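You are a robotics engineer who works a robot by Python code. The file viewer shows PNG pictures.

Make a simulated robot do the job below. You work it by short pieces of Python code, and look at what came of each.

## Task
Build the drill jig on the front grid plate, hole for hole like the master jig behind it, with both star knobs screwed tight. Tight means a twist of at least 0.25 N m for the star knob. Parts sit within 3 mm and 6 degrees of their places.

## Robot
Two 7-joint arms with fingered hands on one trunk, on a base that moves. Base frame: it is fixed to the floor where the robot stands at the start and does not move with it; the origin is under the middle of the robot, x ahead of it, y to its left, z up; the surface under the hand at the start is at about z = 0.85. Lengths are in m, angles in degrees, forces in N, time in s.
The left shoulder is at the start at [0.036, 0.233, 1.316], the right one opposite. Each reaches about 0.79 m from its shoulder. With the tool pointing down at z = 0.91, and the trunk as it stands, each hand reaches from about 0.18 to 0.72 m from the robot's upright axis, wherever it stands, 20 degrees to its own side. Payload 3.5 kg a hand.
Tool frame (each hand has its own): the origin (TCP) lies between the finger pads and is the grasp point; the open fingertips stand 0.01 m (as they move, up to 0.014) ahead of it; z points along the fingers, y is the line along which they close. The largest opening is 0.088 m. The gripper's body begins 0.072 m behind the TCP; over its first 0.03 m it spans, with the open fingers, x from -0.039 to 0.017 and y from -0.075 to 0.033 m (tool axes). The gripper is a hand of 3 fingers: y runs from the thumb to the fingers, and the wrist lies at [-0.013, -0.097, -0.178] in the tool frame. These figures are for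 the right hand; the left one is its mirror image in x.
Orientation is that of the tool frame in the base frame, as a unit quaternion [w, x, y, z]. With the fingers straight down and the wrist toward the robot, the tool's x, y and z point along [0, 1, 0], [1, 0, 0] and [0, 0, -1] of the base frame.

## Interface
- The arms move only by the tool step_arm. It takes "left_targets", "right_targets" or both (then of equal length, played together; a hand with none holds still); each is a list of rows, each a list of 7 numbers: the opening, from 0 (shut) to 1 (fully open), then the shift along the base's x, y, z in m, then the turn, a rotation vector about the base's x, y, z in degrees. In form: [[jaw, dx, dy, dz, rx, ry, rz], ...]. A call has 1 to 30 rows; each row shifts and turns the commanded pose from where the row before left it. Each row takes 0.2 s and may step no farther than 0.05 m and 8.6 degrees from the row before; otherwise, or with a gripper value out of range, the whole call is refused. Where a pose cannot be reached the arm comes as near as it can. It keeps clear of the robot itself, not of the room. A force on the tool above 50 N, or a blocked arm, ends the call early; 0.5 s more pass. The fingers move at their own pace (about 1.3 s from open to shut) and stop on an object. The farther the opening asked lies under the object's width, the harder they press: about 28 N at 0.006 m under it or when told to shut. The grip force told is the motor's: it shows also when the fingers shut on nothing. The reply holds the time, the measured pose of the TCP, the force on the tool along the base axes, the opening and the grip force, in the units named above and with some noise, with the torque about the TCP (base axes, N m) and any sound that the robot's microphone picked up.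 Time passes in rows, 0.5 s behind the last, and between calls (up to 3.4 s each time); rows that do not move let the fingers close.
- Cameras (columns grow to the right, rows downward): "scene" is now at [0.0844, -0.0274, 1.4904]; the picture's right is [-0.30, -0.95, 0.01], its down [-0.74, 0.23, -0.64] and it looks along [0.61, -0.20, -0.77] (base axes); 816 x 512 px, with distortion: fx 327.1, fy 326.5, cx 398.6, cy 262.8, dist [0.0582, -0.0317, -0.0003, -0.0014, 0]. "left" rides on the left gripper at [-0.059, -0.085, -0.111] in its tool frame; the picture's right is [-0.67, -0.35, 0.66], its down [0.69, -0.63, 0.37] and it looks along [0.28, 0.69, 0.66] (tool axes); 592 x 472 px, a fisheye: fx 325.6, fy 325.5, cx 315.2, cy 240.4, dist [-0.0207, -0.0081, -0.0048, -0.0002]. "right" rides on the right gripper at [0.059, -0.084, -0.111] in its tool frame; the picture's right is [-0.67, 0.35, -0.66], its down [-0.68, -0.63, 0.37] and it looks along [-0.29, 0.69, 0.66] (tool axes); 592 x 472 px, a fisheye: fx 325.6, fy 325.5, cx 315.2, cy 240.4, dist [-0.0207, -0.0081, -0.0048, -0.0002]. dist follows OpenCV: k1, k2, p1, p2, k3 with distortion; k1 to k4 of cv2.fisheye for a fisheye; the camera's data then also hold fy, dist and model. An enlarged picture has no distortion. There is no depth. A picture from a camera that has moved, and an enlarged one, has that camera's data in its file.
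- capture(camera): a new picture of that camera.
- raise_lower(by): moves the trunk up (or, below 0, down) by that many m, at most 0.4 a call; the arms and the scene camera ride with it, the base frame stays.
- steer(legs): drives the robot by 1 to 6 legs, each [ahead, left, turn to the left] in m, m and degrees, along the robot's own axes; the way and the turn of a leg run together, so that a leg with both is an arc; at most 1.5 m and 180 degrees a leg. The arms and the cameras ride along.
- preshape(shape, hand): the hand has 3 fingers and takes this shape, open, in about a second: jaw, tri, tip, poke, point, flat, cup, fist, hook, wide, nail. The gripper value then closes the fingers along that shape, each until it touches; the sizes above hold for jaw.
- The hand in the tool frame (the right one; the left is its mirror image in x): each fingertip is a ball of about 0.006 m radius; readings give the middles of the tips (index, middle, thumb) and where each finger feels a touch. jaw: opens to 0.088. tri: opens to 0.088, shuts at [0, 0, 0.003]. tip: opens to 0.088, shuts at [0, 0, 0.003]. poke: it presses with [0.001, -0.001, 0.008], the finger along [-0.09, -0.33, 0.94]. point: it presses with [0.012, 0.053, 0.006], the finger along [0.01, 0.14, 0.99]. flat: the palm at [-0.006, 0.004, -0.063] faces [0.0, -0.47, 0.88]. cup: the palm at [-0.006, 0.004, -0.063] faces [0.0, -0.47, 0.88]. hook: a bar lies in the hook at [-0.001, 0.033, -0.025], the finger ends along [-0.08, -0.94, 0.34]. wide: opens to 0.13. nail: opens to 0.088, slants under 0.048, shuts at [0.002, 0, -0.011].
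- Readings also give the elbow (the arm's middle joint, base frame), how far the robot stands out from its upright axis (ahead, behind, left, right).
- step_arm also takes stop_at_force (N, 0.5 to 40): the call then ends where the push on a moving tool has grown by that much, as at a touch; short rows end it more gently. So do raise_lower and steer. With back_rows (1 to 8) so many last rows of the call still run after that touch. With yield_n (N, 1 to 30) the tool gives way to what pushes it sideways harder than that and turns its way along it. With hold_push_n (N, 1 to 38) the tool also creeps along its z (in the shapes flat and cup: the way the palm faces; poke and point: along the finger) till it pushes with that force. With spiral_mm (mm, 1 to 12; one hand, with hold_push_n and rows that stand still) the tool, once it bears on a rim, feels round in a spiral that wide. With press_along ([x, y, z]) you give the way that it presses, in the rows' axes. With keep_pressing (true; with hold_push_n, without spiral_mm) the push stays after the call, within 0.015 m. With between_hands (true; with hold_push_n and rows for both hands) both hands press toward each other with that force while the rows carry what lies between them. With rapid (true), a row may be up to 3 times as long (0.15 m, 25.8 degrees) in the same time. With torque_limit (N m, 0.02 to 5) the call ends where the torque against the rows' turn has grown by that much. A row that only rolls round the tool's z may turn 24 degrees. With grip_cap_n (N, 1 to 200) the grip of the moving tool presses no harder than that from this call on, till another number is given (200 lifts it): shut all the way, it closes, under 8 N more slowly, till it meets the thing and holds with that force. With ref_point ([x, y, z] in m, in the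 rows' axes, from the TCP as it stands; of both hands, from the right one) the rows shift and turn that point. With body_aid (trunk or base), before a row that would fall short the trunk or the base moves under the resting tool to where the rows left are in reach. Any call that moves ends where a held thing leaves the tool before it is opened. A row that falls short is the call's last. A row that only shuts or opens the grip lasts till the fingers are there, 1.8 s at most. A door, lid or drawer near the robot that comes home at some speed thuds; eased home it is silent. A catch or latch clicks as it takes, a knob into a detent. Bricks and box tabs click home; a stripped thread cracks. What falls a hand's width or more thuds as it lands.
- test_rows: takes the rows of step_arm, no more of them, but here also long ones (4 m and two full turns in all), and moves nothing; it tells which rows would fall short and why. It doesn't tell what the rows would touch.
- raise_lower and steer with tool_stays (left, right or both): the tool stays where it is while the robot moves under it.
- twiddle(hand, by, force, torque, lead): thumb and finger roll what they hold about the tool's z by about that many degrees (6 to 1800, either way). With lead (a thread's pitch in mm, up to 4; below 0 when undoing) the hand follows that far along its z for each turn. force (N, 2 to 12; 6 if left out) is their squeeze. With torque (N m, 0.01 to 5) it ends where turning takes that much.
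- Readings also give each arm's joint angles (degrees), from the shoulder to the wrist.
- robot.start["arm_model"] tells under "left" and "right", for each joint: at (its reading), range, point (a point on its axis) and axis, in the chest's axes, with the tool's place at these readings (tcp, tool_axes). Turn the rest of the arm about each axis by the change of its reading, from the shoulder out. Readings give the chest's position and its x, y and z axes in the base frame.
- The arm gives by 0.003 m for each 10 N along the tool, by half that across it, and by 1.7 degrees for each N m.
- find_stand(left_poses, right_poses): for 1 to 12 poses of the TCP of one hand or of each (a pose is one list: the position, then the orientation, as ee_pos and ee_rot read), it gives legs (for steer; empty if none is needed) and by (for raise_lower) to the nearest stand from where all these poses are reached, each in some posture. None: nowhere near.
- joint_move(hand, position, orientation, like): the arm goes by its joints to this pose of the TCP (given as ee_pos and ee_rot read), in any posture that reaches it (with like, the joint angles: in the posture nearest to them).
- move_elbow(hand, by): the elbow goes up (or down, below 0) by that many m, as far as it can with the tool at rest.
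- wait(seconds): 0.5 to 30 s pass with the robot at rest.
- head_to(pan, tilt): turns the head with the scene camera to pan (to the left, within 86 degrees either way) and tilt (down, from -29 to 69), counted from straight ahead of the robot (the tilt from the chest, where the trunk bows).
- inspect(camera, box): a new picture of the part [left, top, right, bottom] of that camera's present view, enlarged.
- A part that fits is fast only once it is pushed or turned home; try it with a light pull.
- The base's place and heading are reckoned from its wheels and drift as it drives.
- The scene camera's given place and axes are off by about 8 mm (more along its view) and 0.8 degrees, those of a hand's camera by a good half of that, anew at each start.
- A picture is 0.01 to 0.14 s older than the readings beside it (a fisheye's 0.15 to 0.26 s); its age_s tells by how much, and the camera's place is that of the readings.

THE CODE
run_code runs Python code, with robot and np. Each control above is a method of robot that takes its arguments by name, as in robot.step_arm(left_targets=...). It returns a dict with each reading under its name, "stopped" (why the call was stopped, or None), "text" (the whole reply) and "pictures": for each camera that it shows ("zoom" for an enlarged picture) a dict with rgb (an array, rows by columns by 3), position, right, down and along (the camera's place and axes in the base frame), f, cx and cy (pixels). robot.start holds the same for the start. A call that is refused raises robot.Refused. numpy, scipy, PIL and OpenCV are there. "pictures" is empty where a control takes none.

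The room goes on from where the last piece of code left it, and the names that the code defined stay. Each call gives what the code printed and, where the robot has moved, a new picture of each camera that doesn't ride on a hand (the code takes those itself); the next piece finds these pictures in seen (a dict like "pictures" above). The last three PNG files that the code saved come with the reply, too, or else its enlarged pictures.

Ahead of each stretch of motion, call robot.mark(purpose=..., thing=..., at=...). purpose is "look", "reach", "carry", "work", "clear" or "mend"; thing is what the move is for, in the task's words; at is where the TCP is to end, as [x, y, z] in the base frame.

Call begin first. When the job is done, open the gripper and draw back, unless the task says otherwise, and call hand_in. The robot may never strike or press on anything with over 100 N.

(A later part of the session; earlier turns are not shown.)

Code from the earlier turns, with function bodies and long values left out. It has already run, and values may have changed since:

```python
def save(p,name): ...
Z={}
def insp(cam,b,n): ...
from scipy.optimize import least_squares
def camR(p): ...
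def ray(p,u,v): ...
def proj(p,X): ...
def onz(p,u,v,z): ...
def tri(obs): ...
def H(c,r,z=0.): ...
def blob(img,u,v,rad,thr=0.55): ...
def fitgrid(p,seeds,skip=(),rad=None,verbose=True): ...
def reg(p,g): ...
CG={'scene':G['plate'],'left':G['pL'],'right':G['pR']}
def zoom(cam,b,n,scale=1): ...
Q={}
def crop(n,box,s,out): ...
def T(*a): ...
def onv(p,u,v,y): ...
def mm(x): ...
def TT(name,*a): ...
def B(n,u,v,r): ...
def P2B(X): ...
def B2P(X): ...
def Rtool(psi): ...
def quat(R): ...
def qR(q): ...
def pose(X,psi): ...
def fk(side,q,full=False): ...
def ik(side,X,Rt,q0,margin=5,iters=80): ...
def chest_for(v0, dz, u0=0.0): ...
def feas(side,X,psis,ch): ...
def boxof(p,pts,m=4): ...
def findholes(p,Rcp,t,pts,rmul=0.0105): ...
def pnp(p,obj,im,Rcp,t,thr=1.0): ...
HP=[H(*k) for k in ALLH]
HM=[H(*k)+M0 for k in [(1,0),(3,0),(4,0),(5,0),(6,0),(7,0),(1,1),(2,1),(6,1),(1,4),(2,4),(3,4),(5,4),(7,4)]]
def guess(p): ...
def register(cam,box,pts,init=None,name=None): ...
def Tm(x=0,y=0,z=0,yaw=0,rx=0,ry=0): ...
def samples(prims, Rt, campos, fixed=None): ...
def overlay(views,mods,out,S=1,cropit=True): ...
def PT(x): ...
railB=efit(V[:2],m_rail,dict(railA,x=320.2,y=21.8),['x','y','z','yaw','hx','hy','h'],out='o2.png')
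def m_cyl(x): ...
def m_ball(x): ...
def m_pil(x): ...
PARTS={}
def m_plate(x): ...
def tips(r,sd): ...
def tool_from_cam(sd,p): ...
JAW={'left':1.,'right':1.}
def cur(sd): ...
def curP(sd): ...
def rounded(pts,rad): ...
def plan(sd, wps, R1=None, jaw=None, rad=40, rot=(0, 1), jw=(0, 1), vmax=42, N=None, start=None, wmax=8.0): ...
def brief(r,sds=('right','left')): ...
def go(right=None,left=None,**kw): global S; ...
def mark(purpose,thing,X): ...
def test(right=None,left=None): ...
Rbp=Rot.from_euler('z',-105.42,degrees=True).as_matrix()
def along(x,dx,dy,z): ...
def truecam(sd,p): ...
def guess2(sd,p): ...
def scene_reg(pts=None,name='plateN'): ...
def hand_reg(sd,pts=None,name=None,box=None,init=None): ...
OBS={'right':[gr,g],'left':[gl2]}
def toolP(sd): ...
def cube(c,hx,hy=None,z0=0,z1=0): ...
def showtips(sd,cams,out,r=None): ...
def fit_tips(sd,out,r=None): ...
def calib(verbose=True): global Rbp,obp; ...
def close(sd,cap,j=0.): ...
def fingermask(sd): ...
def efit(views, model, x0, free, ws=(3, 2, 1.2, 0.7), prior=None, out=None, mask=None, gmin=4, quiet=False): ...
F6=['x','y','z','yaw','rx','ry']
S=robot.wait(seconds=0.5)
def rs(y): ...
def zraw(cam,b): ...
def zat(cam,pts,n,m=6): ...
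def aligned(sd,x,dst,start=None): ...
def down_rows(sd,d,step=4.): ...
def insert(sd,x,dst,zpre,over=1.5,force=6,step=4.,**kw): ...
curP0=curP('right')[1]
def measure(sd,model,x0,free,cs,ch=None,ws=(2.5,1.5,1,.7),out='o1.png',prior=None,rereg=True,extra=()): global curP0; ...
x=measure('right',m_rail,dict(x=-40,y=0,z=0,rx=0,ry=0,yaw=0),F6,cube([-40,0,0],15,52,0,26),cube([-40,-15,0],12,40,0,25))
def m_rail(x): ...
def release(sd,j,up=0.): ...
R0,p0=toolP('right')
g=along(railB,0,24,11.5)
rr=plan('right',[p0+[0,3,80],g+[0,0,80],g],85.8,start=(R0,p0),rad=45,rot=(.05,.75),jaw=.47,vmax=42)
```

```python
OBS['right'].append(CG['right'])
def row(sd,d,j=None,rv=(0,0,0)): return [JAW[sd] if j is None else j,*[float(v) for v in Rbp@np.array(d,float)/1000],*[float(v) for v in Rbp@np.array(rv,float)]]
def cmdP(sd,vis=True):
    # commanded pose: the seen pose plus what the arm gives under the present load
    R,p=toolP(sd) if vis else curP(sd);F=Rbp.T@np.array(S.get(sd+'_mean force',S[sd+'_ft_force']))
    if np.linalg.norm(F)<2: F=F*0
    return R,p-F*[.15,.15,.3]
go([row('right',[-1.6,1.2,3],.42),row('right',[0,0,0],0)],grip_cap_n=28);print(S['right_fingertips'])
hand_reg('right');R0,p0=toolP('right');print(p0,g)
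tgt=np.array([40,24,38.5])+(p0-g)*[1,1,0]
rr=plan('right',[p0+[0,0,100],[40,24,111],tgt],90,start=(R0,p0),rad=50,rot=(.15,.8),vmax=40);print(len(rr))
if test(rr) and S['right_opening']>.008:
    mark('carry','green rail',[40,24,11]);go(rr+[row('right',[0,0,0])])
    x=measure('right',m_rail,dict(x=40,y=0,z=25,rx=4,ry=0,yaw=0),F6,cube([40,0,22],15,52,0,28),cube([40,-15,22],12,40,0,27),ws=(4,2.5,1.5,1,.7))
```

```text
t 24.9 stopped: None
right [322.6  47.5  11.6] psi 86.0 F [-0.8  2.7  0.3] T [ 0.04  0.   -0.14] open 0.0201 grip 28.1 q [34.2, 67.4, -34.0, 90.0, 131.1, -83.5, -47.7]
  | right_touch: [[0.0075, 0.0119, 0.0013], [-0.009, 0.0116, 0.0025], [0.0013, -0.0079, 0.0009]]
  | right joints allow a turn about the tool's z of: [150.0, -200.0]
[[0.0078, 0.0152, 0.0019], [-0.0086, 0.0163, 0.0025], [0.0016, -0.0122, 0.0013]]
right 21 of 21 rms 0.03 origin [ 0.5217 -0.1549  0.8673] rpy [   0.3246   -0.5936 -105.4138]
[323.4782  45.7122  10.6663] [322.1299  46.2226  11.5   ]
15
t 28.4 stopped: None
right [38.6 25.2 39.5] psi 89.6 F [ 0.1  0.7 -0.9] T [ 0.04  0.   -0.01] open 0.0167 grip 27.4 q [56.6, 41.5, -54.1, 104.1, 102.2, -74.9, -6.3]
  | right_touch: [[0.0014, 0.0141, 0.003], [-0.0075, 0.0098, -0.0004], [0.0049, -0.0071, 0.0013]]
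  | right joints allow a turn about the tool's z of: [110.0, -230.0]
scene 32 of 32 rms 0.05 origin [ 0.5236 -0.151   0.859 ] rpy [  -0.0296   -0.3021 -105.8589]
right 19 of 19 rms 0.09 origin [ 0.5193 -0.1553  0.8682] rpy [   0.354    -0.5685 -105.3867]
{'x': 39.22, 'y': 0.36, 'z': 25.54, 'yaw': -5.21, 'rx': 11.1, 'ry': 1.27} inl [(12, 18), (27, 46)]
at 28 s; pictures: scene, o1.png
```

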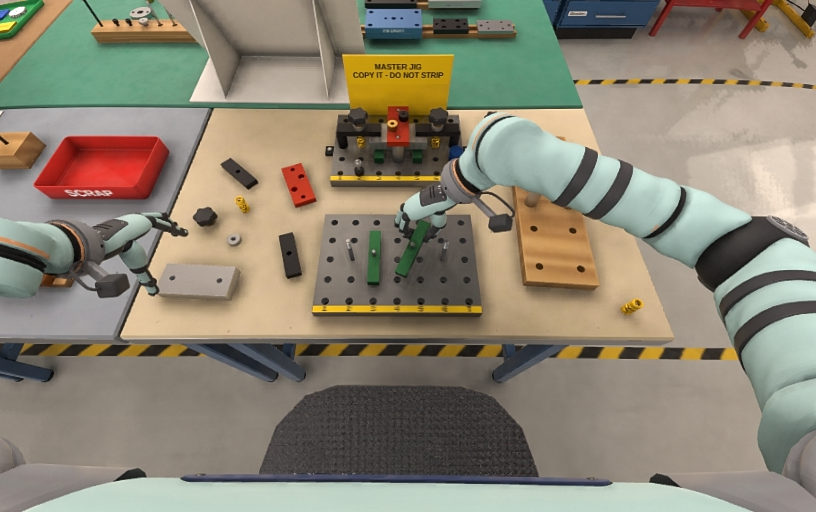

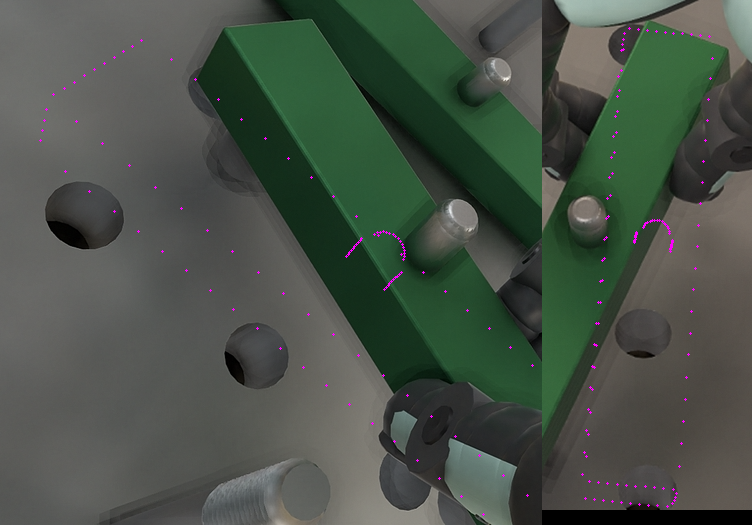

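```python
zat('scene',cube([28,0,22],40,58,0,28),'b',m=2);zat('right',cube([24,-15,22],26,40,0,27),'a',m=2)
save(Z['a'],'a.png');save(Z['b'],'b.png');print(S['right_fingertips'])
```

```text
[[0.0018, 0.0161, 0.0034], [-0.0088, 0.0123, 0.0022], [0.006, -0.0092, 0.0001]]
at 28 s; pictures: a.png, b.png
```

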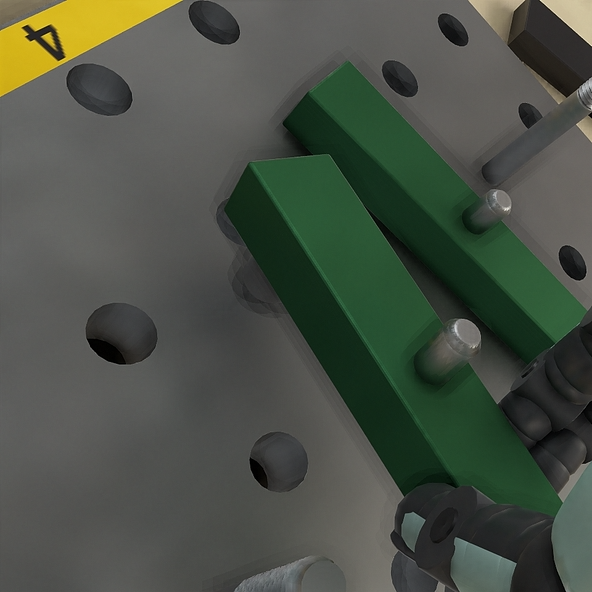

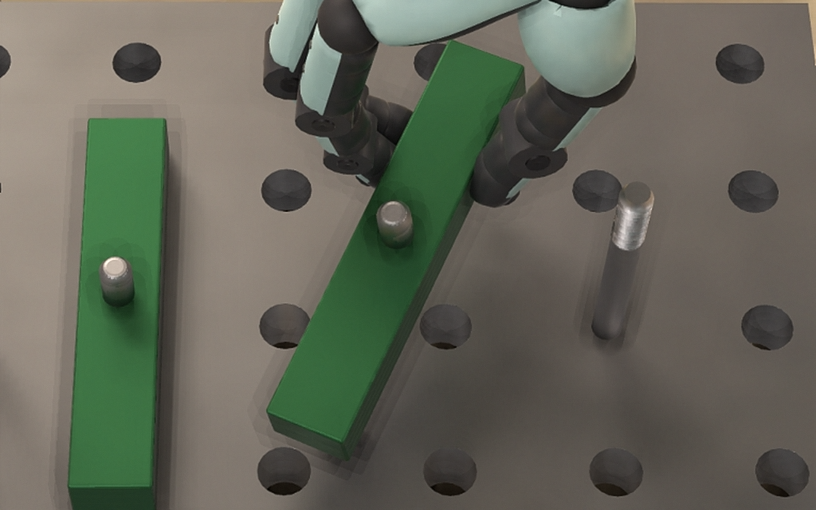

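```python
def ptfit(obs,x0,free=F6):
    def rs(y):
        xx=dict(x0);xx.update(zip(free,y));R,t=PT(xx);return np.concatenate([proj(Q[n],R@np.array(c)/1000+t)[0]-uv for n,c,uv in obs])
    so=least_squares(rs,[x0[k] for k in free]);x=dict(x0);x.update(zip(free,map(float,so.x)));print(so.x,np.abs(so.fun).max());return x
x=ptfit([('a',(-9.7,-51.6,15),(330,155)),('a',(9.7,-51.6,15),(249,162)),('a',(9.7,-51.6,0),(224,210)),('a',(0,0,27),(463,333)),('b',(-9.7,-51.6,15),(267,411)),('b',(9.7,-51.6,15),(344,442)),('b',(-9.7,51.6,15),(450,40)),('b',(9.7,51.6,15),(523,66)),('b',(0,0,27),(393,211))],dict(x=28,y=0,z=25,yaw=-24,rx=4,ry=0))
x=efit([Q['a'],Q['b']],m_rail,x,F6,ws=(1.5,1,.7),out='o1.png',mask=fingermask('right'))
R1,p1=aligned('right',x,dict(x=40,y=0,z=20,yaw=0));print(p1,R1, toolP('right'))
```

```text
[ 27.7579   5.8891  24.7299 -26.5239   8.145   -5.5921] 6.383948784242307
{'x': 28.22, 'y': 3.7, 'z': 26.66, 'yaw': -25.9, 'rx': 7.35, 'ry': -6.29} inl [(42, 72), (110, 118)]
[41.0734 26.6542 29.9322] [[ 0.4282 -0.9028 -0.0386]
 [-0.8944 -0.4174 -0.1609]
 [ 0.1291  0.1034 -0.9862]] (array([[-0.0055, -1.    ,  0.0046],
       [-1.    ,  0.0055, -0.0007],
       [ 0.0006, -0.0046, -1.    ]]), array([39.3418, 25.7499, 40.8178]))
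at 28 s; pictures: o1.png
```

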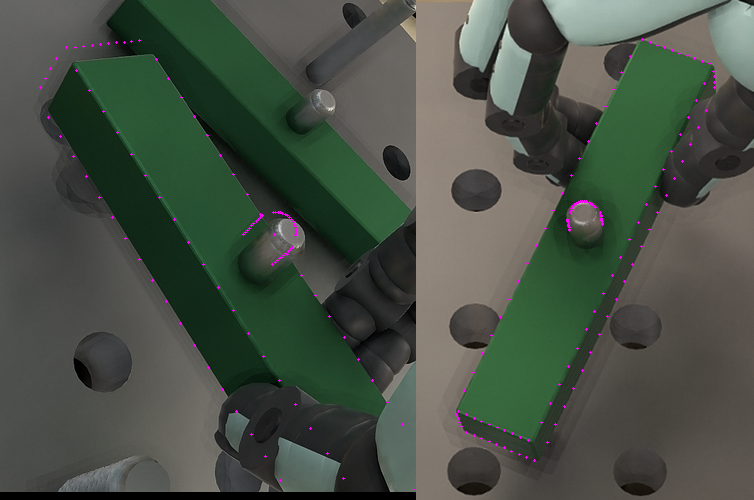

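```python
x=measure('right',m_rail,dict(x,x=27.8,y=5.9,z=24.7),F6,cube([28,0,22],40,58,0,28),cube([24,-15,22],26,40,0,27),ws=(2,1.5,1,.7))
print(toolP('right')[1],Z['a']['age_s'],Z['b']['age_s'])
xa=efit([Q['a']],m_rail,dict(x,x=27.8,y=5.9,z=24.7),F6,ws=(2,1.5,1,.7),mask=fingermask('right'),out='o2.png')
xb=efit([Q['b']],m_rail,x,F6,ws=(2,1.5,1,.7),mask=fingermask('right'))
```

```text
scene 32 of 32 rms 0.06 origin [ 0.5236 -0.151   0.859 ] rpy [  -0.0292   -0.3016 -105.8604]
right 19 of 19 rms 0.09 origin [ 0.5193 -0.1553  0.8682] rpy [   0.3476   -0.5643 -105.3837]
{'x': 28.22, 'y': 3.69, 'z': 26.67, 'yaw': -25.89, 'rx': 7.36, 'ry': -6.28} inl [(40, 73), (111, 118)]
[39.3415 25.7377 40.835 ] 0.205 0.02
{'x': 27.45, 'y': 5.96, 'z': 25.36, 'yaw': -27.8, 'rx': 9.88, 'ry': -5.29} inl [(65, 78)]
{'x': 28.37, 'y': 4.33, 'z': 25.74, 'yaw': -25.99, 'rx': 7.52, 'ry': -6.77} inl [(110, 117)]
at 28 s; pictures: o1.png, o2.png
```

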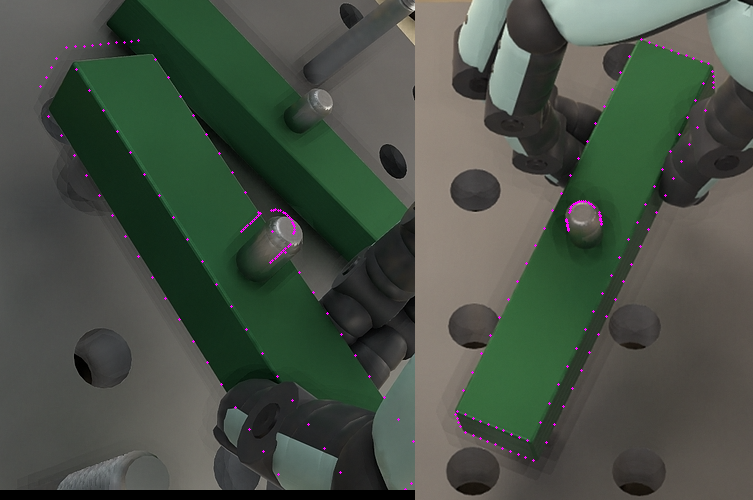

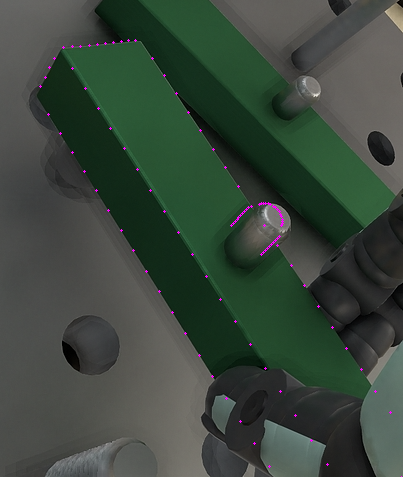

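```python
mark('mend','green rail',[40,24,39])
go([row('right',[0,0,0])]*4,grip_cap_n=16);print(S['right_fingertips'])
x=measure('right',m_rail,x,F6,cube([32,0,22],40,58,0,28),cube([28,-15,22],26,40,0,27),ws=(4,2.5,1.5,1,.7))
xa=efit([Q['a']],m_rail,x,F6,ws=(2,1.5,1,.7),mask=fingermask('right'))
xb=efit([Q['b']],m_rail,x,F6,ws=(2,1.5,1,.7),mask=fingermask('right'))
```

```text
t 29.6 stopped: None
right [39.  25.1 39.7] psi 89.6 F [-0.7 -0.2 -1.6] T [0.   0.   0.02] open 0.0192 grip 16.5 q [56.6, 41.6, -54.0, 104.1, 102.2, -74.9, -6.3]
  | left_mean force: [-0.06, 0.05, -0.21]
  | right_mean force: [0.02, 0.27, -0.65]
  | right_touch: [[0.0038, 0.0119, 0.0027], [-0.0084, 0.0121, 0.0016], [-0.0016, -0.0084, 0.001]]
  | right joints allow a turn about the tool's z of: [110.0, -230.0]
[[0.0042, 0.015, 0.0032], [-0.0088, 0.0156, 0.0027], [-0.0025, -0.0113, 0.0006]]
scene 31 of 31 rms 0.07 origin [ 0.5236 -0.151   0.859 ] rpy [  -0.0249   -0.2999 -105.8583]
right 17 of 17 rms 0.09 origin [ 0.5196 -0.1558  0.8701] rpy [   0.3218   -0.5717 -105.3866]
{'x': 27.64, 'y': 5.3, 'z': 24.48, 'yaw': -30.4, 'rx': 5.0, 'ry': -11.53} inl [(23, 32), (20, 31)]
{'x': 29.21, 'y': 5.95, 'z': 27.03, 'yaw': -32.93, 'rx': 8.85, 'ry': -9.67} inl [(27, 36)]
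{'x': 26.27, 'y': -5.32, 'z': 41.52, 'yaw': -29.3, 'rx': 5.19, 'ry': -10.08} inl [(29, 39)]
at 30 s; pictures: scene, o1.png
```

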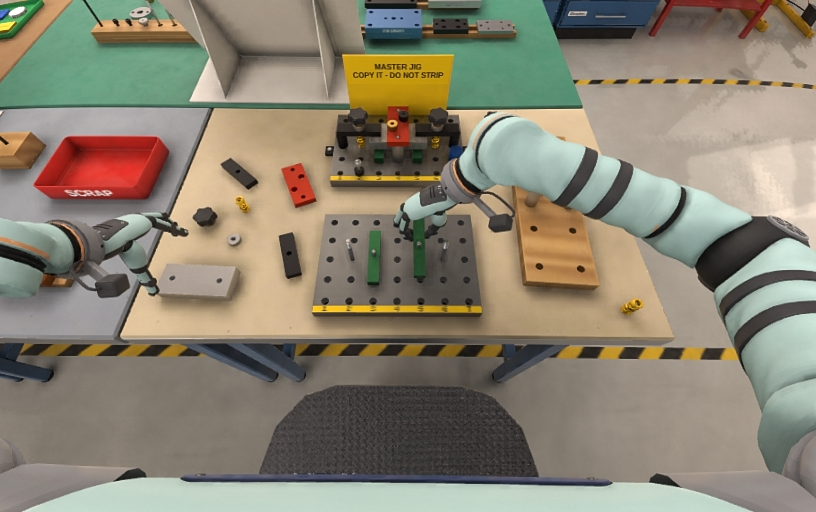

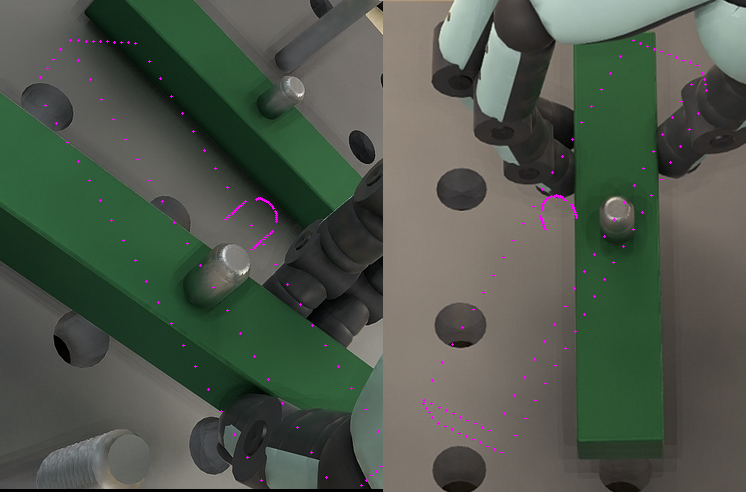

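```python
x=measure('right',m_rail,dict(x=38,y=1,z=27,rx=5,ry=0,yaw=-2),F6,cube([38,0,24],18,55,0,28),cube([38,-15,24],15,40,0,27),ws=(4,2.5,1.5,1,.7),rereg=False)
xa=efit([Q['a']],m_rail,x,F6,ws=(2,1.5,1,.7),mask=fingermask('right'))
xb=efit([Q['b']],m_rail,x,F6,ws=(2,1.5,1,.7),mask=fingermask('right'))
```

```text
{'x': 37.59, 'y': 7.32, 'z': 23.95, 'yaw': -0.27, 'rx': 10.54, 'ry': -1.88} inl [(57, 69), (66, 102)]
{'x': 38.13, 'y': 6.08, 'z': 24.68, 'yaw': 1.36, 'rx': 8.08, 'ry': -1.8} inl [(72, 86)]
{'x': 37.59, 'y': 3.56, 'z': 30.04, 'yaw': -0.65, 'rx': 9.31, 'ry': -3.03} inl [(94, 100)]
at 30 s; pictures: o1.png
```

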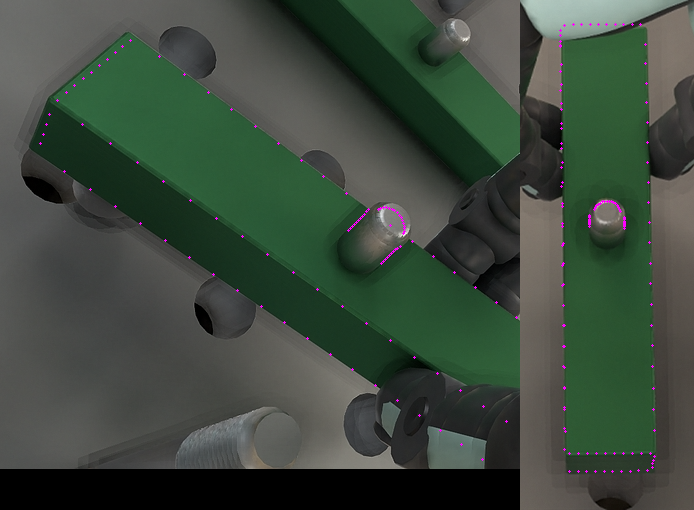

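```python
S=robot.wait(seconds=1.0);brief(S,['right']);print(S['right_fingertips'])
x=measure('right',m_rail,dict(x=38,y=6,z=24.5,rx=9,ry=-2,yaw=-1),F6,cube([38,5,24],18,55,0,28),cube([38,-10,24],15,40,0,27),ws=(4,2.5,1.5,1,.7))
xa=efit([Q['a']],m_rail,x,F6,ws=(2,1.5,1,.7),mask=fingermask('right'))
xb=efit([Q['b']],m_rail,x,F6,ws=(2,1.5,1,.7),mask=fingermask('right'))
```

```text
t 30.6 stopped: None
right [39.  25.1 39.7] psi 89.6 F [-0.1  0.6 -0.4] T [ 0.01 -0.02 -0.02] open 0.0192 grip 16.0 q [56.6, 41.6, -54.0, 104.1, 102.2, -74.9, -6.3]
  | left_mean force: [-0.26, -0.05, -0.18]
  | right_mean force: [-0.08, -0.18, -0.71]
  | right_touch: [[0.0043, 0.0118, 0.0028], [-0.009, 0.011, 0.0027], [-0.0015, -0.0083, 0.0012]]
[[0.0042, 0.015, 0.0032], [-0.009, 0.0147, 0.0007], [0.0003, -0.0119, 0.0008]]
scene 31 of 31 rms 0.06 origin [ 0.5236 -0.151   0.859 ] rpy [  -0.0204   -0.3032 -105.8592]
right 17 of 17 rms 0.09 origin [ 0.5197 -0.1557  0.8701] rpy [   0.3233   -0.5622 -105.3888]
{'x': 36.99, 'y': 6.16, 'z': 24.36, 'yaw': -4.18, 'rx': 10.29, 'ry': -3.61} inl [(55, 91), (92, 111)]
{'x': 36.55, 'y': 6.04, 'z': 24.09, 'yaw': -2.58, 'rx': 9.4, 'ry': -1.66} inl [(70, 84)]
{'x': 36.6, 'y': 3.65, 'z': 28.57, 'yaw': -4.26, 'rx': 9.65, 'ry': -3.31} inl [(111, 112)]
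at 31 s; pictures: scene, o1.png
```

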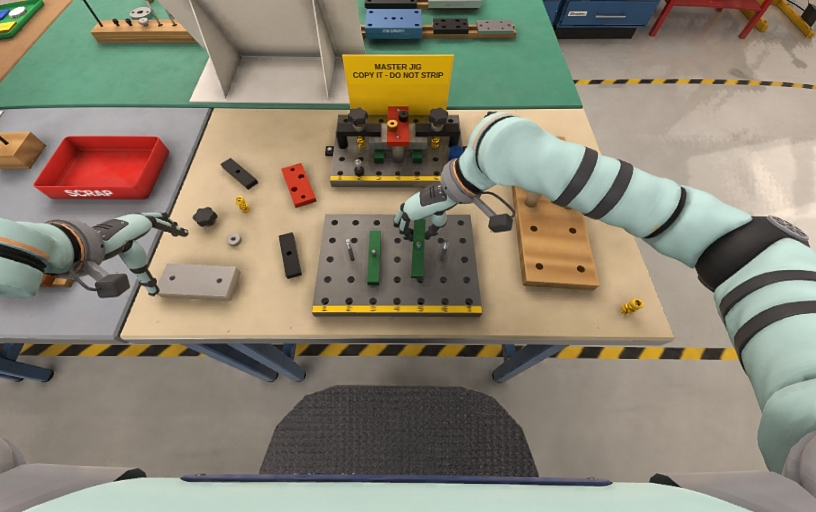

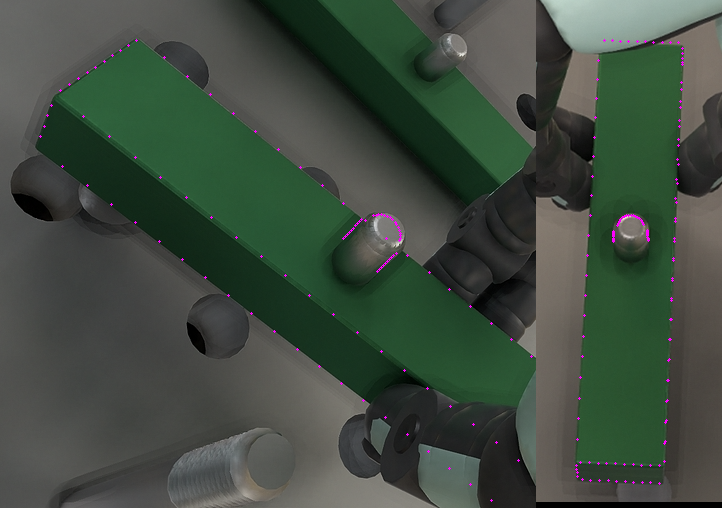

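```python
xm=dict(x=37.2,y=6.1,z=24.3,yaw=-2,rx=9.6,ry=-2.3)
R1,p1=aligned('right',xm,dict(x=40,y=0,z=21,yaw=0,rx=-1))
rr=plan('right',[p1],R1,start=toolP('right'),vmax=5,wmax=3.5)
mark('carry','green rail',[40,20,12])
go(rr+[row('right',[0,0,0])],grip_cap_n=11);print(S['right_fingertips'])
x=measure('right',m_rail,dict(x=40,y=0,z=21,rx=0,ry=0,yaw=0),F6,cube([40,0,20],18,55,0,28),cube([40,-10,20],15,40,0,27),ws=(4,2.5,1.5,1,.7))
xa=efit([Q['a']],m_rail,x,F6,ws=(2,1.5,1,.7),mask=fingermask('right'))
xb=efit([Q['b']],m_rail,x,F6,ws=(2,1.5,1,.7),mask=fingermask('right'))
```

```text
t 31.7 stopped: None
right [39.9 20.5 32.8] psi 91.5 F [ 1.1 -0.4 -1.6] T [ 0.02 -0.   -0.02] open 0.0202 grip 10.8 q [57.1, 39.7, -54.0, 95.5, 116.6, -78.9, -12.0]
  | right_touch: [[0.0045, 0.0123, 0.0029], [-0.0084, 0.011, 0.0012], [0.0009, -0.0081, 0.0004]]
  | right joints allow a turn about the tool's z of: [170.0, -80.0]
[[0.0044, 0.0158, 0.0035], [-0.0091, 0.0151, 0.0031], [0.001, -0.0126, 0.0014]]
scene 30 of 30 rms 0.06 origin [ 0.5236 -0.1511  0.8589] rpy [  -0.0315   -0.3    -105.8597]
right 14 of 14 rms 0.14 origin [ 0.5205 -0.1565  0.8693] rpy [   0.2119   -0.5717 -105.2722]
{'x': 37.68, 'y': -1.73, 'z': 21.94, 'yaw': -4.72, 'rx': 0.71, 'ry': 1.03} inl [(58, 89), (89, 124)]
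{'x': 37.04, 'y': -1.66, 'z': 21.51, 'yaw': -4.7, 'rx': 0.56, 'ry': 2.03} inl [(72, 87)]
{'x': 37.49, 'y': -5.26, 'z': 26.6, 'yaw': -4.73, 'rx': -0.72, 'ry': 0.75} inl [(120, 127)]
at 32 s; pictures: scene, o1.png
```

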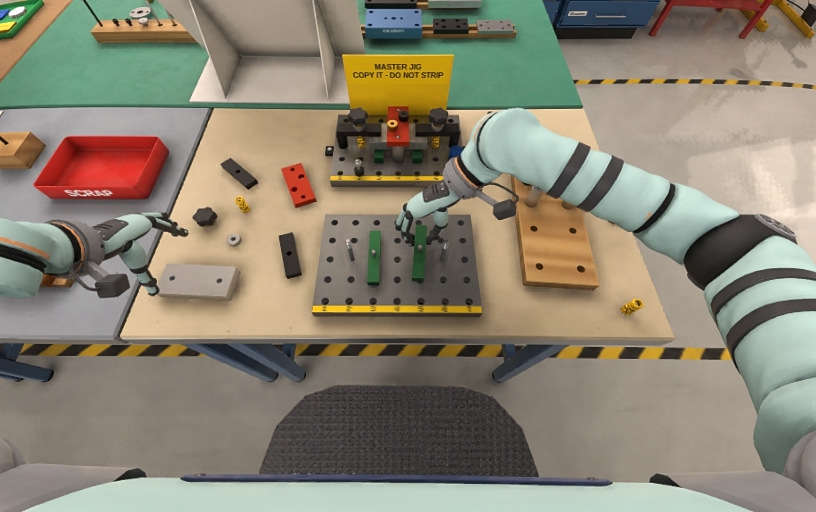

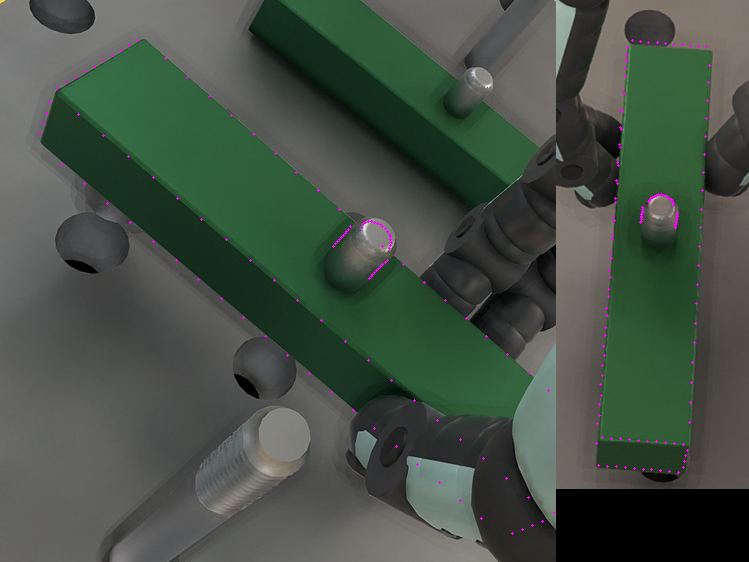

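```python
insert('right',dict(x=37.5,y=-2.1,z=21.5,yaw=-4.72,rx=.3,ry=1.2),dict(x=40,y=0,z=0,yaw=0),18,over=2,force=5);print(S['right_fingertips'])
x=measure('right',m_rail,dict(x=40,y=0,z=0,rx=0,ry=0,yaw=0),F6,cube([40,0,0],18,55,0,40),cube([40,-10,0],15,40,0,40),ws=(4,2.5,1.5,1,.7))
```

```text
t 33.4 stopped: None
right [40.6 23.9 10.9] psi 96.1 F [-1.2 -0.6  3.3] T [0.03 0.06 0.  ] open 0.0207 grip 10.8 q [57.0, 36.9, -55.2, 90.1, 118.6, -81.8, -18.0]
  | right_touch: [[0.0049, 0.012, 0.0024], [-0.0109, 0.0125, 0.0066], [0.0001, -0.0086, 0.0022]]
  | right joints allow a turn about the tool's z of: [130.0, -80.0]
expected TCP at seat [40.9193 23.9481 11.6602]
[[0.0037, 0.0141, 0.0023], [-0.0088, 0.0149, 0.0017], [0.0013, -0.0131, 0.0017]]
scene 28 of 28 rms 0.06 origin [ 0.5236 -0.151   0.859 ] rpy [  -0.0299   -0.2936 -105.8527]
right 14 of 15 rms 0.1 origin [ 0.5208 -0.1571  0.8675] rpy [   0.5177   -0.396  -105.3405]
{'x': 39.88, 'y': 0.31, 'z': 0.37, 'yaw': 0.54, 'rx': 0.11, 'ry': 0.92} inl [(69, 78), (107, 122)]
at 33 s; pictures: scene, o1.png
```

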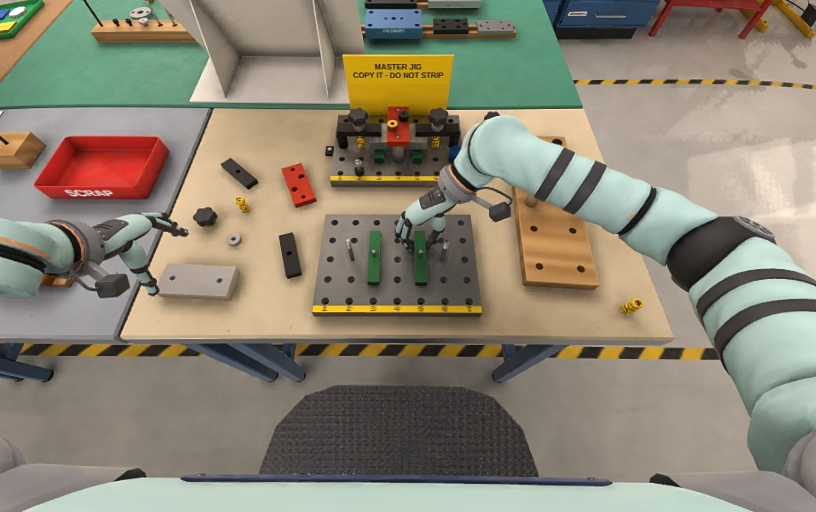

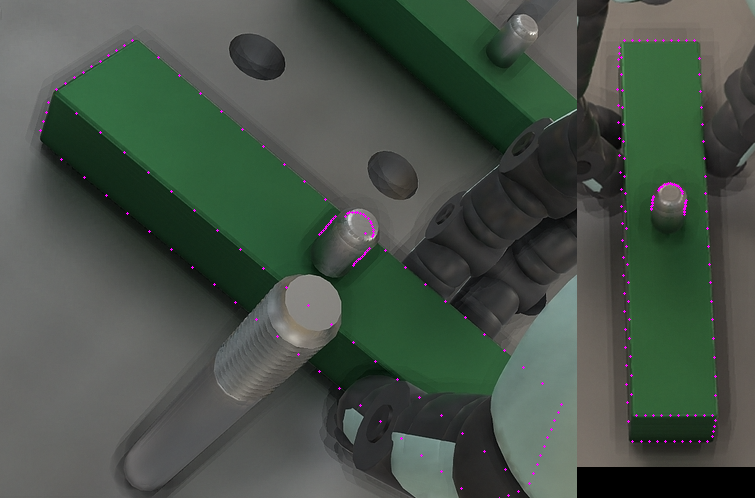

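```python
mark('clear','green rail',[40,30,85])
release('right',.40)
hand_reg('right');Rr,pr=cmdP('right');print(pr)
hand_reg('left',pts=HP+HM);Rl,pl=toolP('left');print(pl,curP('left')[1])
W=PARTS['work']
zat('left',cube([W['x'],W['y'],-20],62,30,0,20),'a')
Wl=efit([Q['a']],m_plate,dict(W,z=-20,h=19.8),['x','y','yaw'],mask=fingermask('left'),out='o1.png')
def cylgrasp(sd,c,psi,z):
    R=Rtool(psi);return np.array([c[0],c[1],z])+R[:,0]*(1.3 if sd=='right' else -1.3)
gp=cylgrasp('right',[PARTS['pilA']['x'],PARTS['pilA']['y']],75,43)
gw=along(Wl,1,0,-4.5)
rr=plan('right',[pr+[0,12,78],gp+[0,0,55],gp],75,start=(Rr,pr),rad=45,rot=(.2,.8),jaw=.48,vmax=40);n=len(rr)
ll=plan('left',[gw+[0,0,45],gw],Wl['yaw'],start=(Rl,pl),jaw=.88,N=n);print(n)
if test(rr,ll):
    mark('reach','pillar and workpiece',gp);go(rr,ll)
hand_reg('right');print(toolP('right')[1],gp)
hand_reg('left',pts=HP+HM);print(toolP('left')[1],gw)
```

```text
t 35.3 stopped: None
right [39.7 22.2 12.3] psi 95.9 F [ 0.7 -1.   3.4] T [0.01 0.02 0.01] open 0.0377 grip 0.1 q [57.1, 37.0, -55.2, 90.2, 118.7, -81.8, -17.9]
  | left_mean force: [0.12, -0.04, -0.21]
  | right_mean force: [-0.31, -0.05, 1.19]
  | right_touch: [-, [-0.0132, 0.0263, 0.0095], -]
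  | right joints allow a turn about the tool's z of: [130.0, -80.0]
right 14 of 15 rms 0.12 origin [ 0.5205 -0.1565  0.8711] rpy [   0.336    -0.455  -105.2929]
[41.6975 23.0094 11.8534]
left 15 of 15 rms 0.08 origin [ 0.5117 -0.1464  0.8714] rpy [  -0.3395    0.1634 -105.2868]
[-344.0642  -44.4906   74.5059] [-345.306   -45.6278   73.3251]
{'x': -343.49, 'y': -39.72, 'yaw': -3.31} inl [(99, 130)]
12
t 39.0 stopped: None
right [257.2 125.9  42.2] psi 75.2 F [-0.7  0.4  0.4] T [0.02 0.01 0.  ] open 0.0417 grip 0.1 q [49.9, 57.9, -41.1, 82.4, 121.9, -79.3, -31.2]
left [-342.2  -40.7    5.4] psi -3.6 F [-1.6  2.9 25.8] T [-1.39  0.1  -0.09] open 0.0765 grip 0.2 q [37.3, 98.8, -68.7, 133.4, 38.5, -45.9, 90.8]
  | left_touch: [-, -, [-0.0007, -0.0526, 0.0061]]
  | left joints allow a turn about the tool's z of: [20.0, -60.0]
  | right joints allow a turn about the tool's z of: [140.0, -210.0]
right 19 of 19 rms 0.04 origin [ 0.5181 -0.1563  0.8678] rpy [   0.09     -0.6531 -105.4125]
[258.4395 124.2747  42.1115] [257.6111 125.865   43.    ]
Traceback (most recent call last):
  File "code54", line 18, in <module>
    hand_reg('left',pts=HP+HM);print(toolP('left')[1],gw)
    ~~~~~~~~^^^^^^^^^^^^^^^^^^
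  File "code28", line 8, in hand_reg
    box=[max(0,uv[:,0].min()-12),max(0,uv[:,1].min()-12),min(591,uv[:,0].max()+12),min(471,uv[:,1].max()+12)]
               ~~~~~~~~~~~^^
ValueError: zero-size array to reduction operation minimum which has no identity
at 39 s; pictures: scene, o1.png
```

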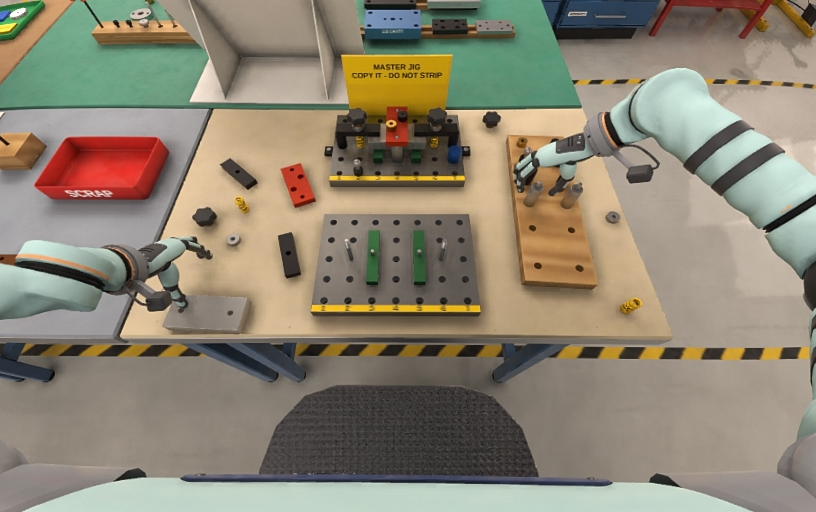

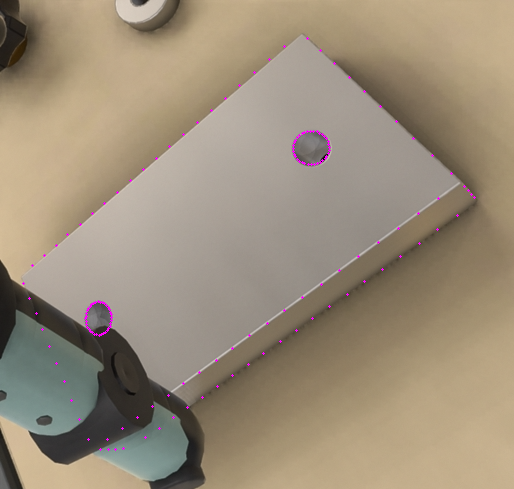

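```python
print(S['text']);print(np.round(np.array(ll),4))
scene_reg()
zat('scene',cube([-343,-70,-20],80,70,0,60),'b');save(Z['b'],'b.png')
save(robot.capture(camera='left')['pictures']['left'],'a.png')
```

```text
clock: 39.0
left_ee_pos: [0.5749, 0.1922, 0.8744]
left_ee_rot: [-0.014, 0.814, 0.58, -0.01]
left_ft_force: [3.2, 0.8, 25.8]
left_ft_torque: [0.47, 1.31, -0.09]
left_opening: 0.0765
left_finger_force: 0.2
left_shape: jaw
left_fingertips: [[-0.0051, 0.0435, 0.0032], [0.0085, 0.0451, 0.0039], [0.0009, -0.0481, 0.0012]]
left_touch: [-, -, [-0.0007, -0.0526, 0.0061]]
left_joint angles: [37.3, 98.8, -68.7, 133.4, 38.5, -45.9, 90.8]
left_elbow: [0.3835, 0.4378, 1.2236]
right_ee_pos: [0.5753, -0.4299, 0.9112]
right_ee_rot: [0.0, 0.261, 0.965, -0.001]
right_ft_force: [0.6, 0.6, 0.4]
right_ft_torque: [0.01, -0.02, 0.0]
right_opening: 0.0417
right_finger_force: 0.1
right_shape: jaw
right_fingertips: [[0.0049, 0.0256, 0.0032], [-0.009, 0.0269, 0.0038], [-0.0007, -0.0278, 0.0021]]
right_joint angles: [49.9, 57.9, -41.1, 82.4, 121.9, -79.3, -31.2]
right_elbow: [0.2495, -0.5506, 1.0939]
left joints allow a turn about the tool's z of: [20.0, -60.0]
right joints allow a turn about the tool's z of: [140.0, -210.0]
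trunk travel left (down, up): [-0.266, 0.188]
robot x, y, heading: [0.1381, -0.0432, -15.1]
stands out: [0.567, 0.239, 0.605, 0.528]
chest position: [0.1363, -0.049, 1.1917]
chest axes: [[0.9588, -0.2672, -0.096], [0.2686, 0.9632, 0.0018], [0.092, -0.0275, 0.9954]]
head pan, tilt: [0.0, 56.0]
[[ 0.9957  0.0003 -0.0002 -0.0028 -0.0026  0.0161  0.0026]
 [ 0.9883  0.0006 -0.0004 -0.0048 -0.0035  0.0215  0.0035]
 [ 0.9784  0.0008 -0.0005 -0.0065 -0.0043  0.0258  0.0042]
 [ 0.9667  0.0008 -0.0006 -0.0077 -0.0048  0.029   0.0048]
 [ 0.9536  0.0007 -0.0005 -0.0086 -0.0051  0.0312  0.0051]
 [ 0.94    0.0005 -0.0003 -0.009  -0.0053  0.0323  0.0053]
 [ 0.9264  0.0003 -0.0002 -0.009  -0.0053  0.0323  0.0053]
 [ 0.9133  0.0001 -0.0001 -0.0086 -0.0051  0.0312  0.0051]
 [ 0.9016  0.     -0.     -0.0078 -0.0048  0.029   0.0048]
 [ 0.8917  0.      0.     -0.0065 -0.0043  0.0258  0.0042]
 [ 0.8843  0.      0.     -0.0049 -0.0035  0.0215  0.0035]
 [ 0.88    0.      0.     -0.0028 -0.0026  0.0161  0.0026]]
scene 34 of 34 rms 0.06 origin [ 0.5236 -0.151   0.8589] rpy [  -0.0265   -0.2972 -105.8509]
at 39 s; pictures: b.png, a.png
```

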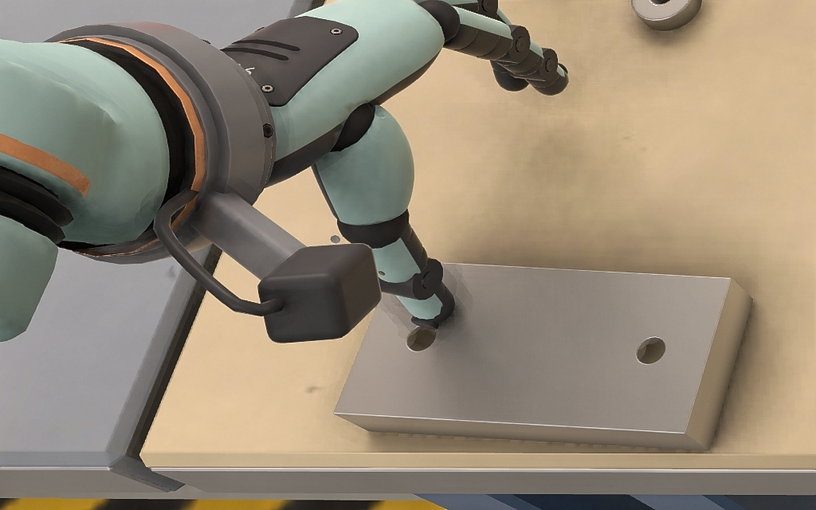

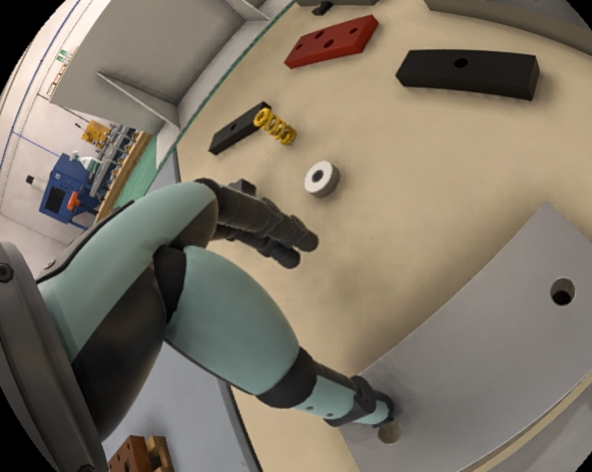

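```python
a=onz(Q['b'],421,338,-.0005);b=onz(Q['b'],651,350,-.0005);c=mm((a+b)/2);yw=np.degrees(np.arctan2(*(b-a)[1::-1]));print(c,yw,mm(np.linalg.norm(a-b)))
W2=efit([Q['b']],m_plate,dict(W,x=c[0],y=c[1],yaw=yw,z=-20,h=19.7),['x','y','yaw'],out='o1.png')
print('bench edge',mm(onz(Q['b'],600,468,-.02)))
Rl,pl=curP('left');print(pl)
Rl0=Rtool(-3.3);pl0=gw.copy()   # commanded pose
gw2=along(W2,1,0,-4.5)
ll=plan('left',[pl0+[0,0,45],gw2+[0,0,45],gw2],W2['yaw'],start=(Rl0,pl0),rad=25,vmax=25)
print(len(ll),robot.test_rows(left_targets=ll)['text'])
print(robot.find_stand(left_poses=[pose(gw2/1000,W2['yaw']),pose(gw2/1000+[0,0,.05],W2['yaw']),pose([0,0,.03],0),pose([0,0,.12],0)])['text'])
```

```text
[-309.2  -98.9   -0.5] -2.9159838368082966 80.1
{'x': -309.07, 'y': -98.85, 'yaw': -3.19} inl [(152, 166)]
bench edge [-286.7 -136.1  -20. ]
[-340.6734  -41.9509    4.3142]
8 left hand would fall short: row 5 (row 5: joint 4 at its end (1 is at the shoulder); short by 0.018 m and 0.0 degrees; another posture of the arm reaches the last pose; with body_aid the robot looks for a place from which the rows are in reach)
left fingertips at the last pose, as now bent (base frame): [[0.55, 0.157, 0.862], [0.555, 0.17, 0.862], [0.465, 0.192, 0.864]]
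legs: []
by: 0.1
at 39 s; pictures: scene, o1.png
```

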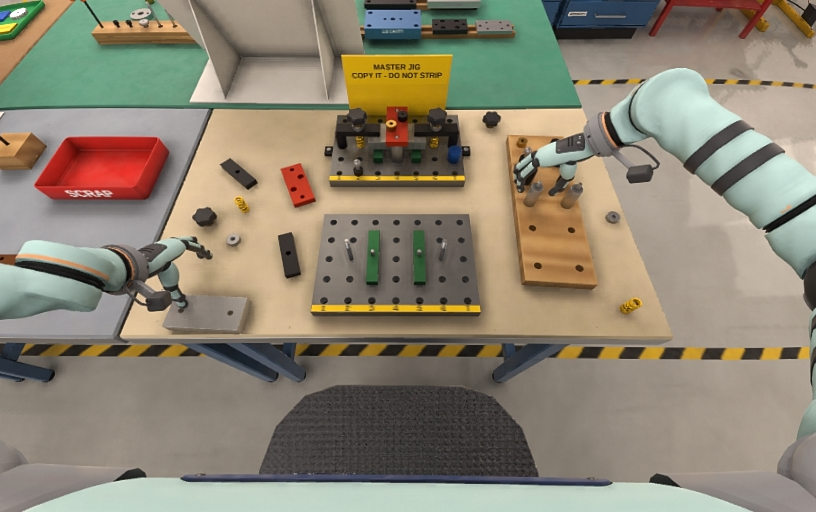

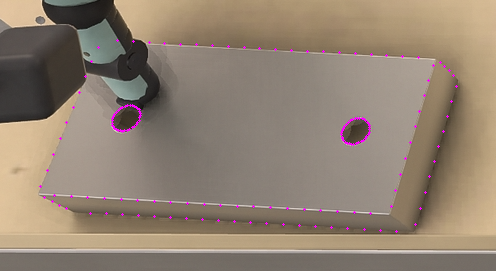

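```python
mark('mend','workpiece',[-342,-40,66])
S=robot.raise_lower(by=0.07,tool_stays='right');brief(S)
scene_reg();hand_reg('left',pts=HP+HM);Rl,pl=toolP('left');print(pl,curP('left')[1])
zat('scene',cube([-309,-99,-20],65,32,0,20),'b')
W2=efit([Q['b']],m_plate,W2,['x','y','yaw'],out='o1.png',mask=fingermask('left'))
gw2=along(W2,1,0,-4.5)
ll=plan('left',[gw2+[0,0,38],gw2],W2['yaw'],start=(Rl,pl),rad=20,vmax=22,jaw=.92)
print(len(ll),test(left=ll))
```

```text
t 40.8 stopped: None
right [256.  125.8  42.1] psi 75.2 F [-0.2  0.   0.3] T [-0.01 -0.01 -0.03] open 0.0417 grip 0.0 q [45.5, 48.3, -43.1, 68.9, 118.0, -75.9, -42.5]
left [-343.9  -38.7   65.1] psi -3.5 F [-0.   0.5  0. ] T [ 0.02  0.01 -0.03] open 0.076 grip 0.0 q [15.5, 90.2, -46.3, 129.1, 42.0, -50.2, 82.5]
scene 35 of 35 rms 0.07 origin [ 0.5241 -0.1516  0.8589] rpy [  -0.0257   -0.2812 -105.8744]
left 10 of 10 rms 0.08 origin [ 0.5124 -0.146   0.8717] rpy [  -0.2631    0.1811 -105.2258]
[-341.9469  -39.6654   65.1886] [-343.7912  -40.7387   64.3112]
{'x': -309.25, 'y': -98.88, 'yaw': -3.12} inl [(158, 169)]
7 True
at 41 s; pictures: scene, o1.png
```

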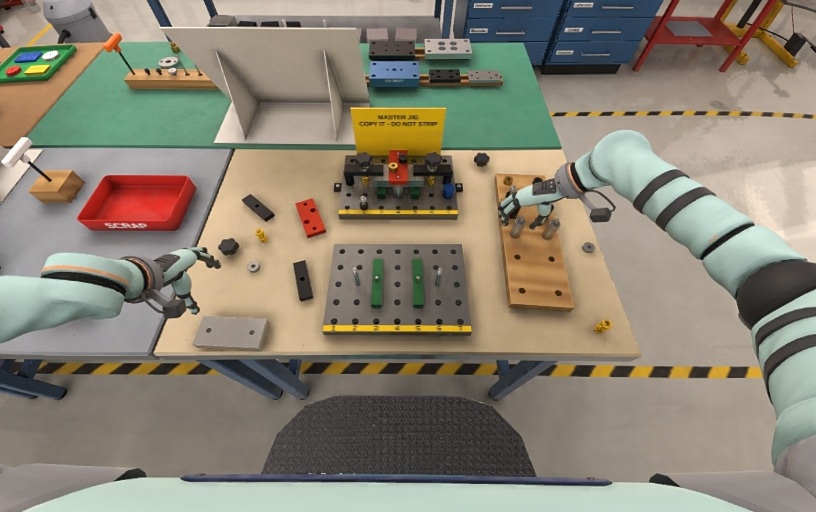

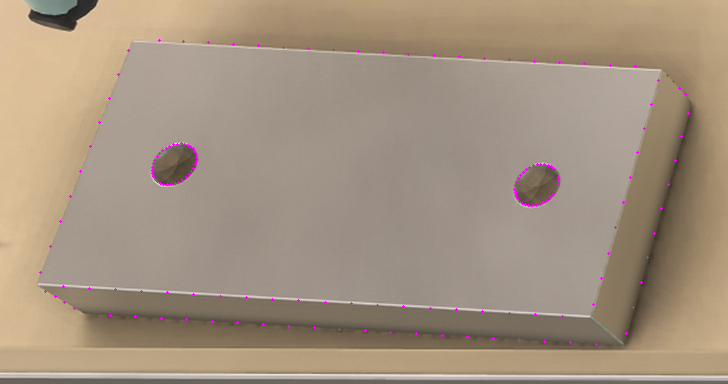

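```python
_plan=plan
def plan(sd,wps,R1=None,jaw=None,jat=0.,**kw):
    rows=_plan(sd,wps,R1,None,**kw)
    if jaw is not None:
        for i,r in enumerate(rows):
            if i>=int(jat*len(rows)): r[0]=float(jaw)
    return rows
ll=plan('left',[gw2+[0,0,45],gw2+[0,0,24]],W2['yaw'],start=(Rl,pl),rad=15,vmax=22)
mark('reach','workpiece',gw2);go(left=ll)
scene_reg();zat('scene',cube([-309,-99,-20],65,32,0,20),'b')
CG['left']=guess2('left',robot.capture(camera='left')['pictures']['left']);
W3=efit([Q['b']],m_plate,W2,['x','y','yaw'],mask=fingermask('left'))
if np.hypot(W3['x']-W2['x'],W3['y']-W2['y'])<1:
    go(left=plan('left',[gw2],start=(Rtool(W2['yaw']),gw2+[0,0,24]),vmax=10))
    if np.linalg.norm(S['left_ft_force'])<4: close('left',18)
scene_reg();zat('scene',cube([-309,-99,-20],65,50,0,50),'b');save(Z['b'],'b.png')
```

```text
t 42.4 stopped: None
left [-310.1  -98.4   21.7] psi -2.9 F [-0.6  0.8 -0.2] T [ 0.03  0.02 -0.01] open 0.076 grip 0.0 q [3.9, 83.0, -47.0, 135.2, 25.1, -58.7, 93.7]
  | left joints allow a turn about the tool's z of: [40.0, -110.0]
scene 35 of 35 rms 0.06 origin [ 0.5242 -0.1516  0.8591] rpy [  -0.0303   -0.2677 -105.8709]
{'x': -309.14, 'y': -98.85, 'yaw': -3.13} inl [(90, 102)]
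t 43.7 stopped: None
left [-309.1  -98.7   -3.5] psi -2.9 F [-0.3  0.4 -0.1] T [-0.06 -0.01 -0.01] open 0.076 grip 0.0 q [3.0, 79.0, -48.3, 131.1, 21.7, -57.2, 92.3]
  | left joints allow a turn about the tool's z of: [40.0, -110.0]
t 45.2 stopped: None
left [-309.3  -99.2   -3.6] psi -2.9 F [ 0.3 -0.6  0.3] T [ 0.02 -0.03  0.02] open 0.0507 grip 17.9 q [3.0, 79.0, -48.3, 131.2, 21.7, -57.2, 92.3]
  | left_mean force: [-0.19, 0.13, 0.12]
  | left_touch: [[-0.0049, 0.0272, 0.003], [0.0096, 0.0273, 0.003], [0.0, -0.0293, 0.0016]]
  | right_mean force: [0.12, 0.1, -0.01]
  | left joints allow a turn about the tool's z of: [40.0, -110.0]
[[-0.0053, 0.0315, 0.003], [0.0092, 0.0309, 0.003], [0.0003, -0.0331, 0.0023]] ['left_touch: [[-0.0049, 0.0272, 0.003], [0.0096, 0.0273, 0.003], [0.0, -0.0293, 0.0016]]']
scene 34 of 34 rms 0.06 origin [ 0.524  -0.1515  0.8591] rpy [  -0.0245   -0.2636 -105.8656]
at 45 s; pictures: scene, b.png
```

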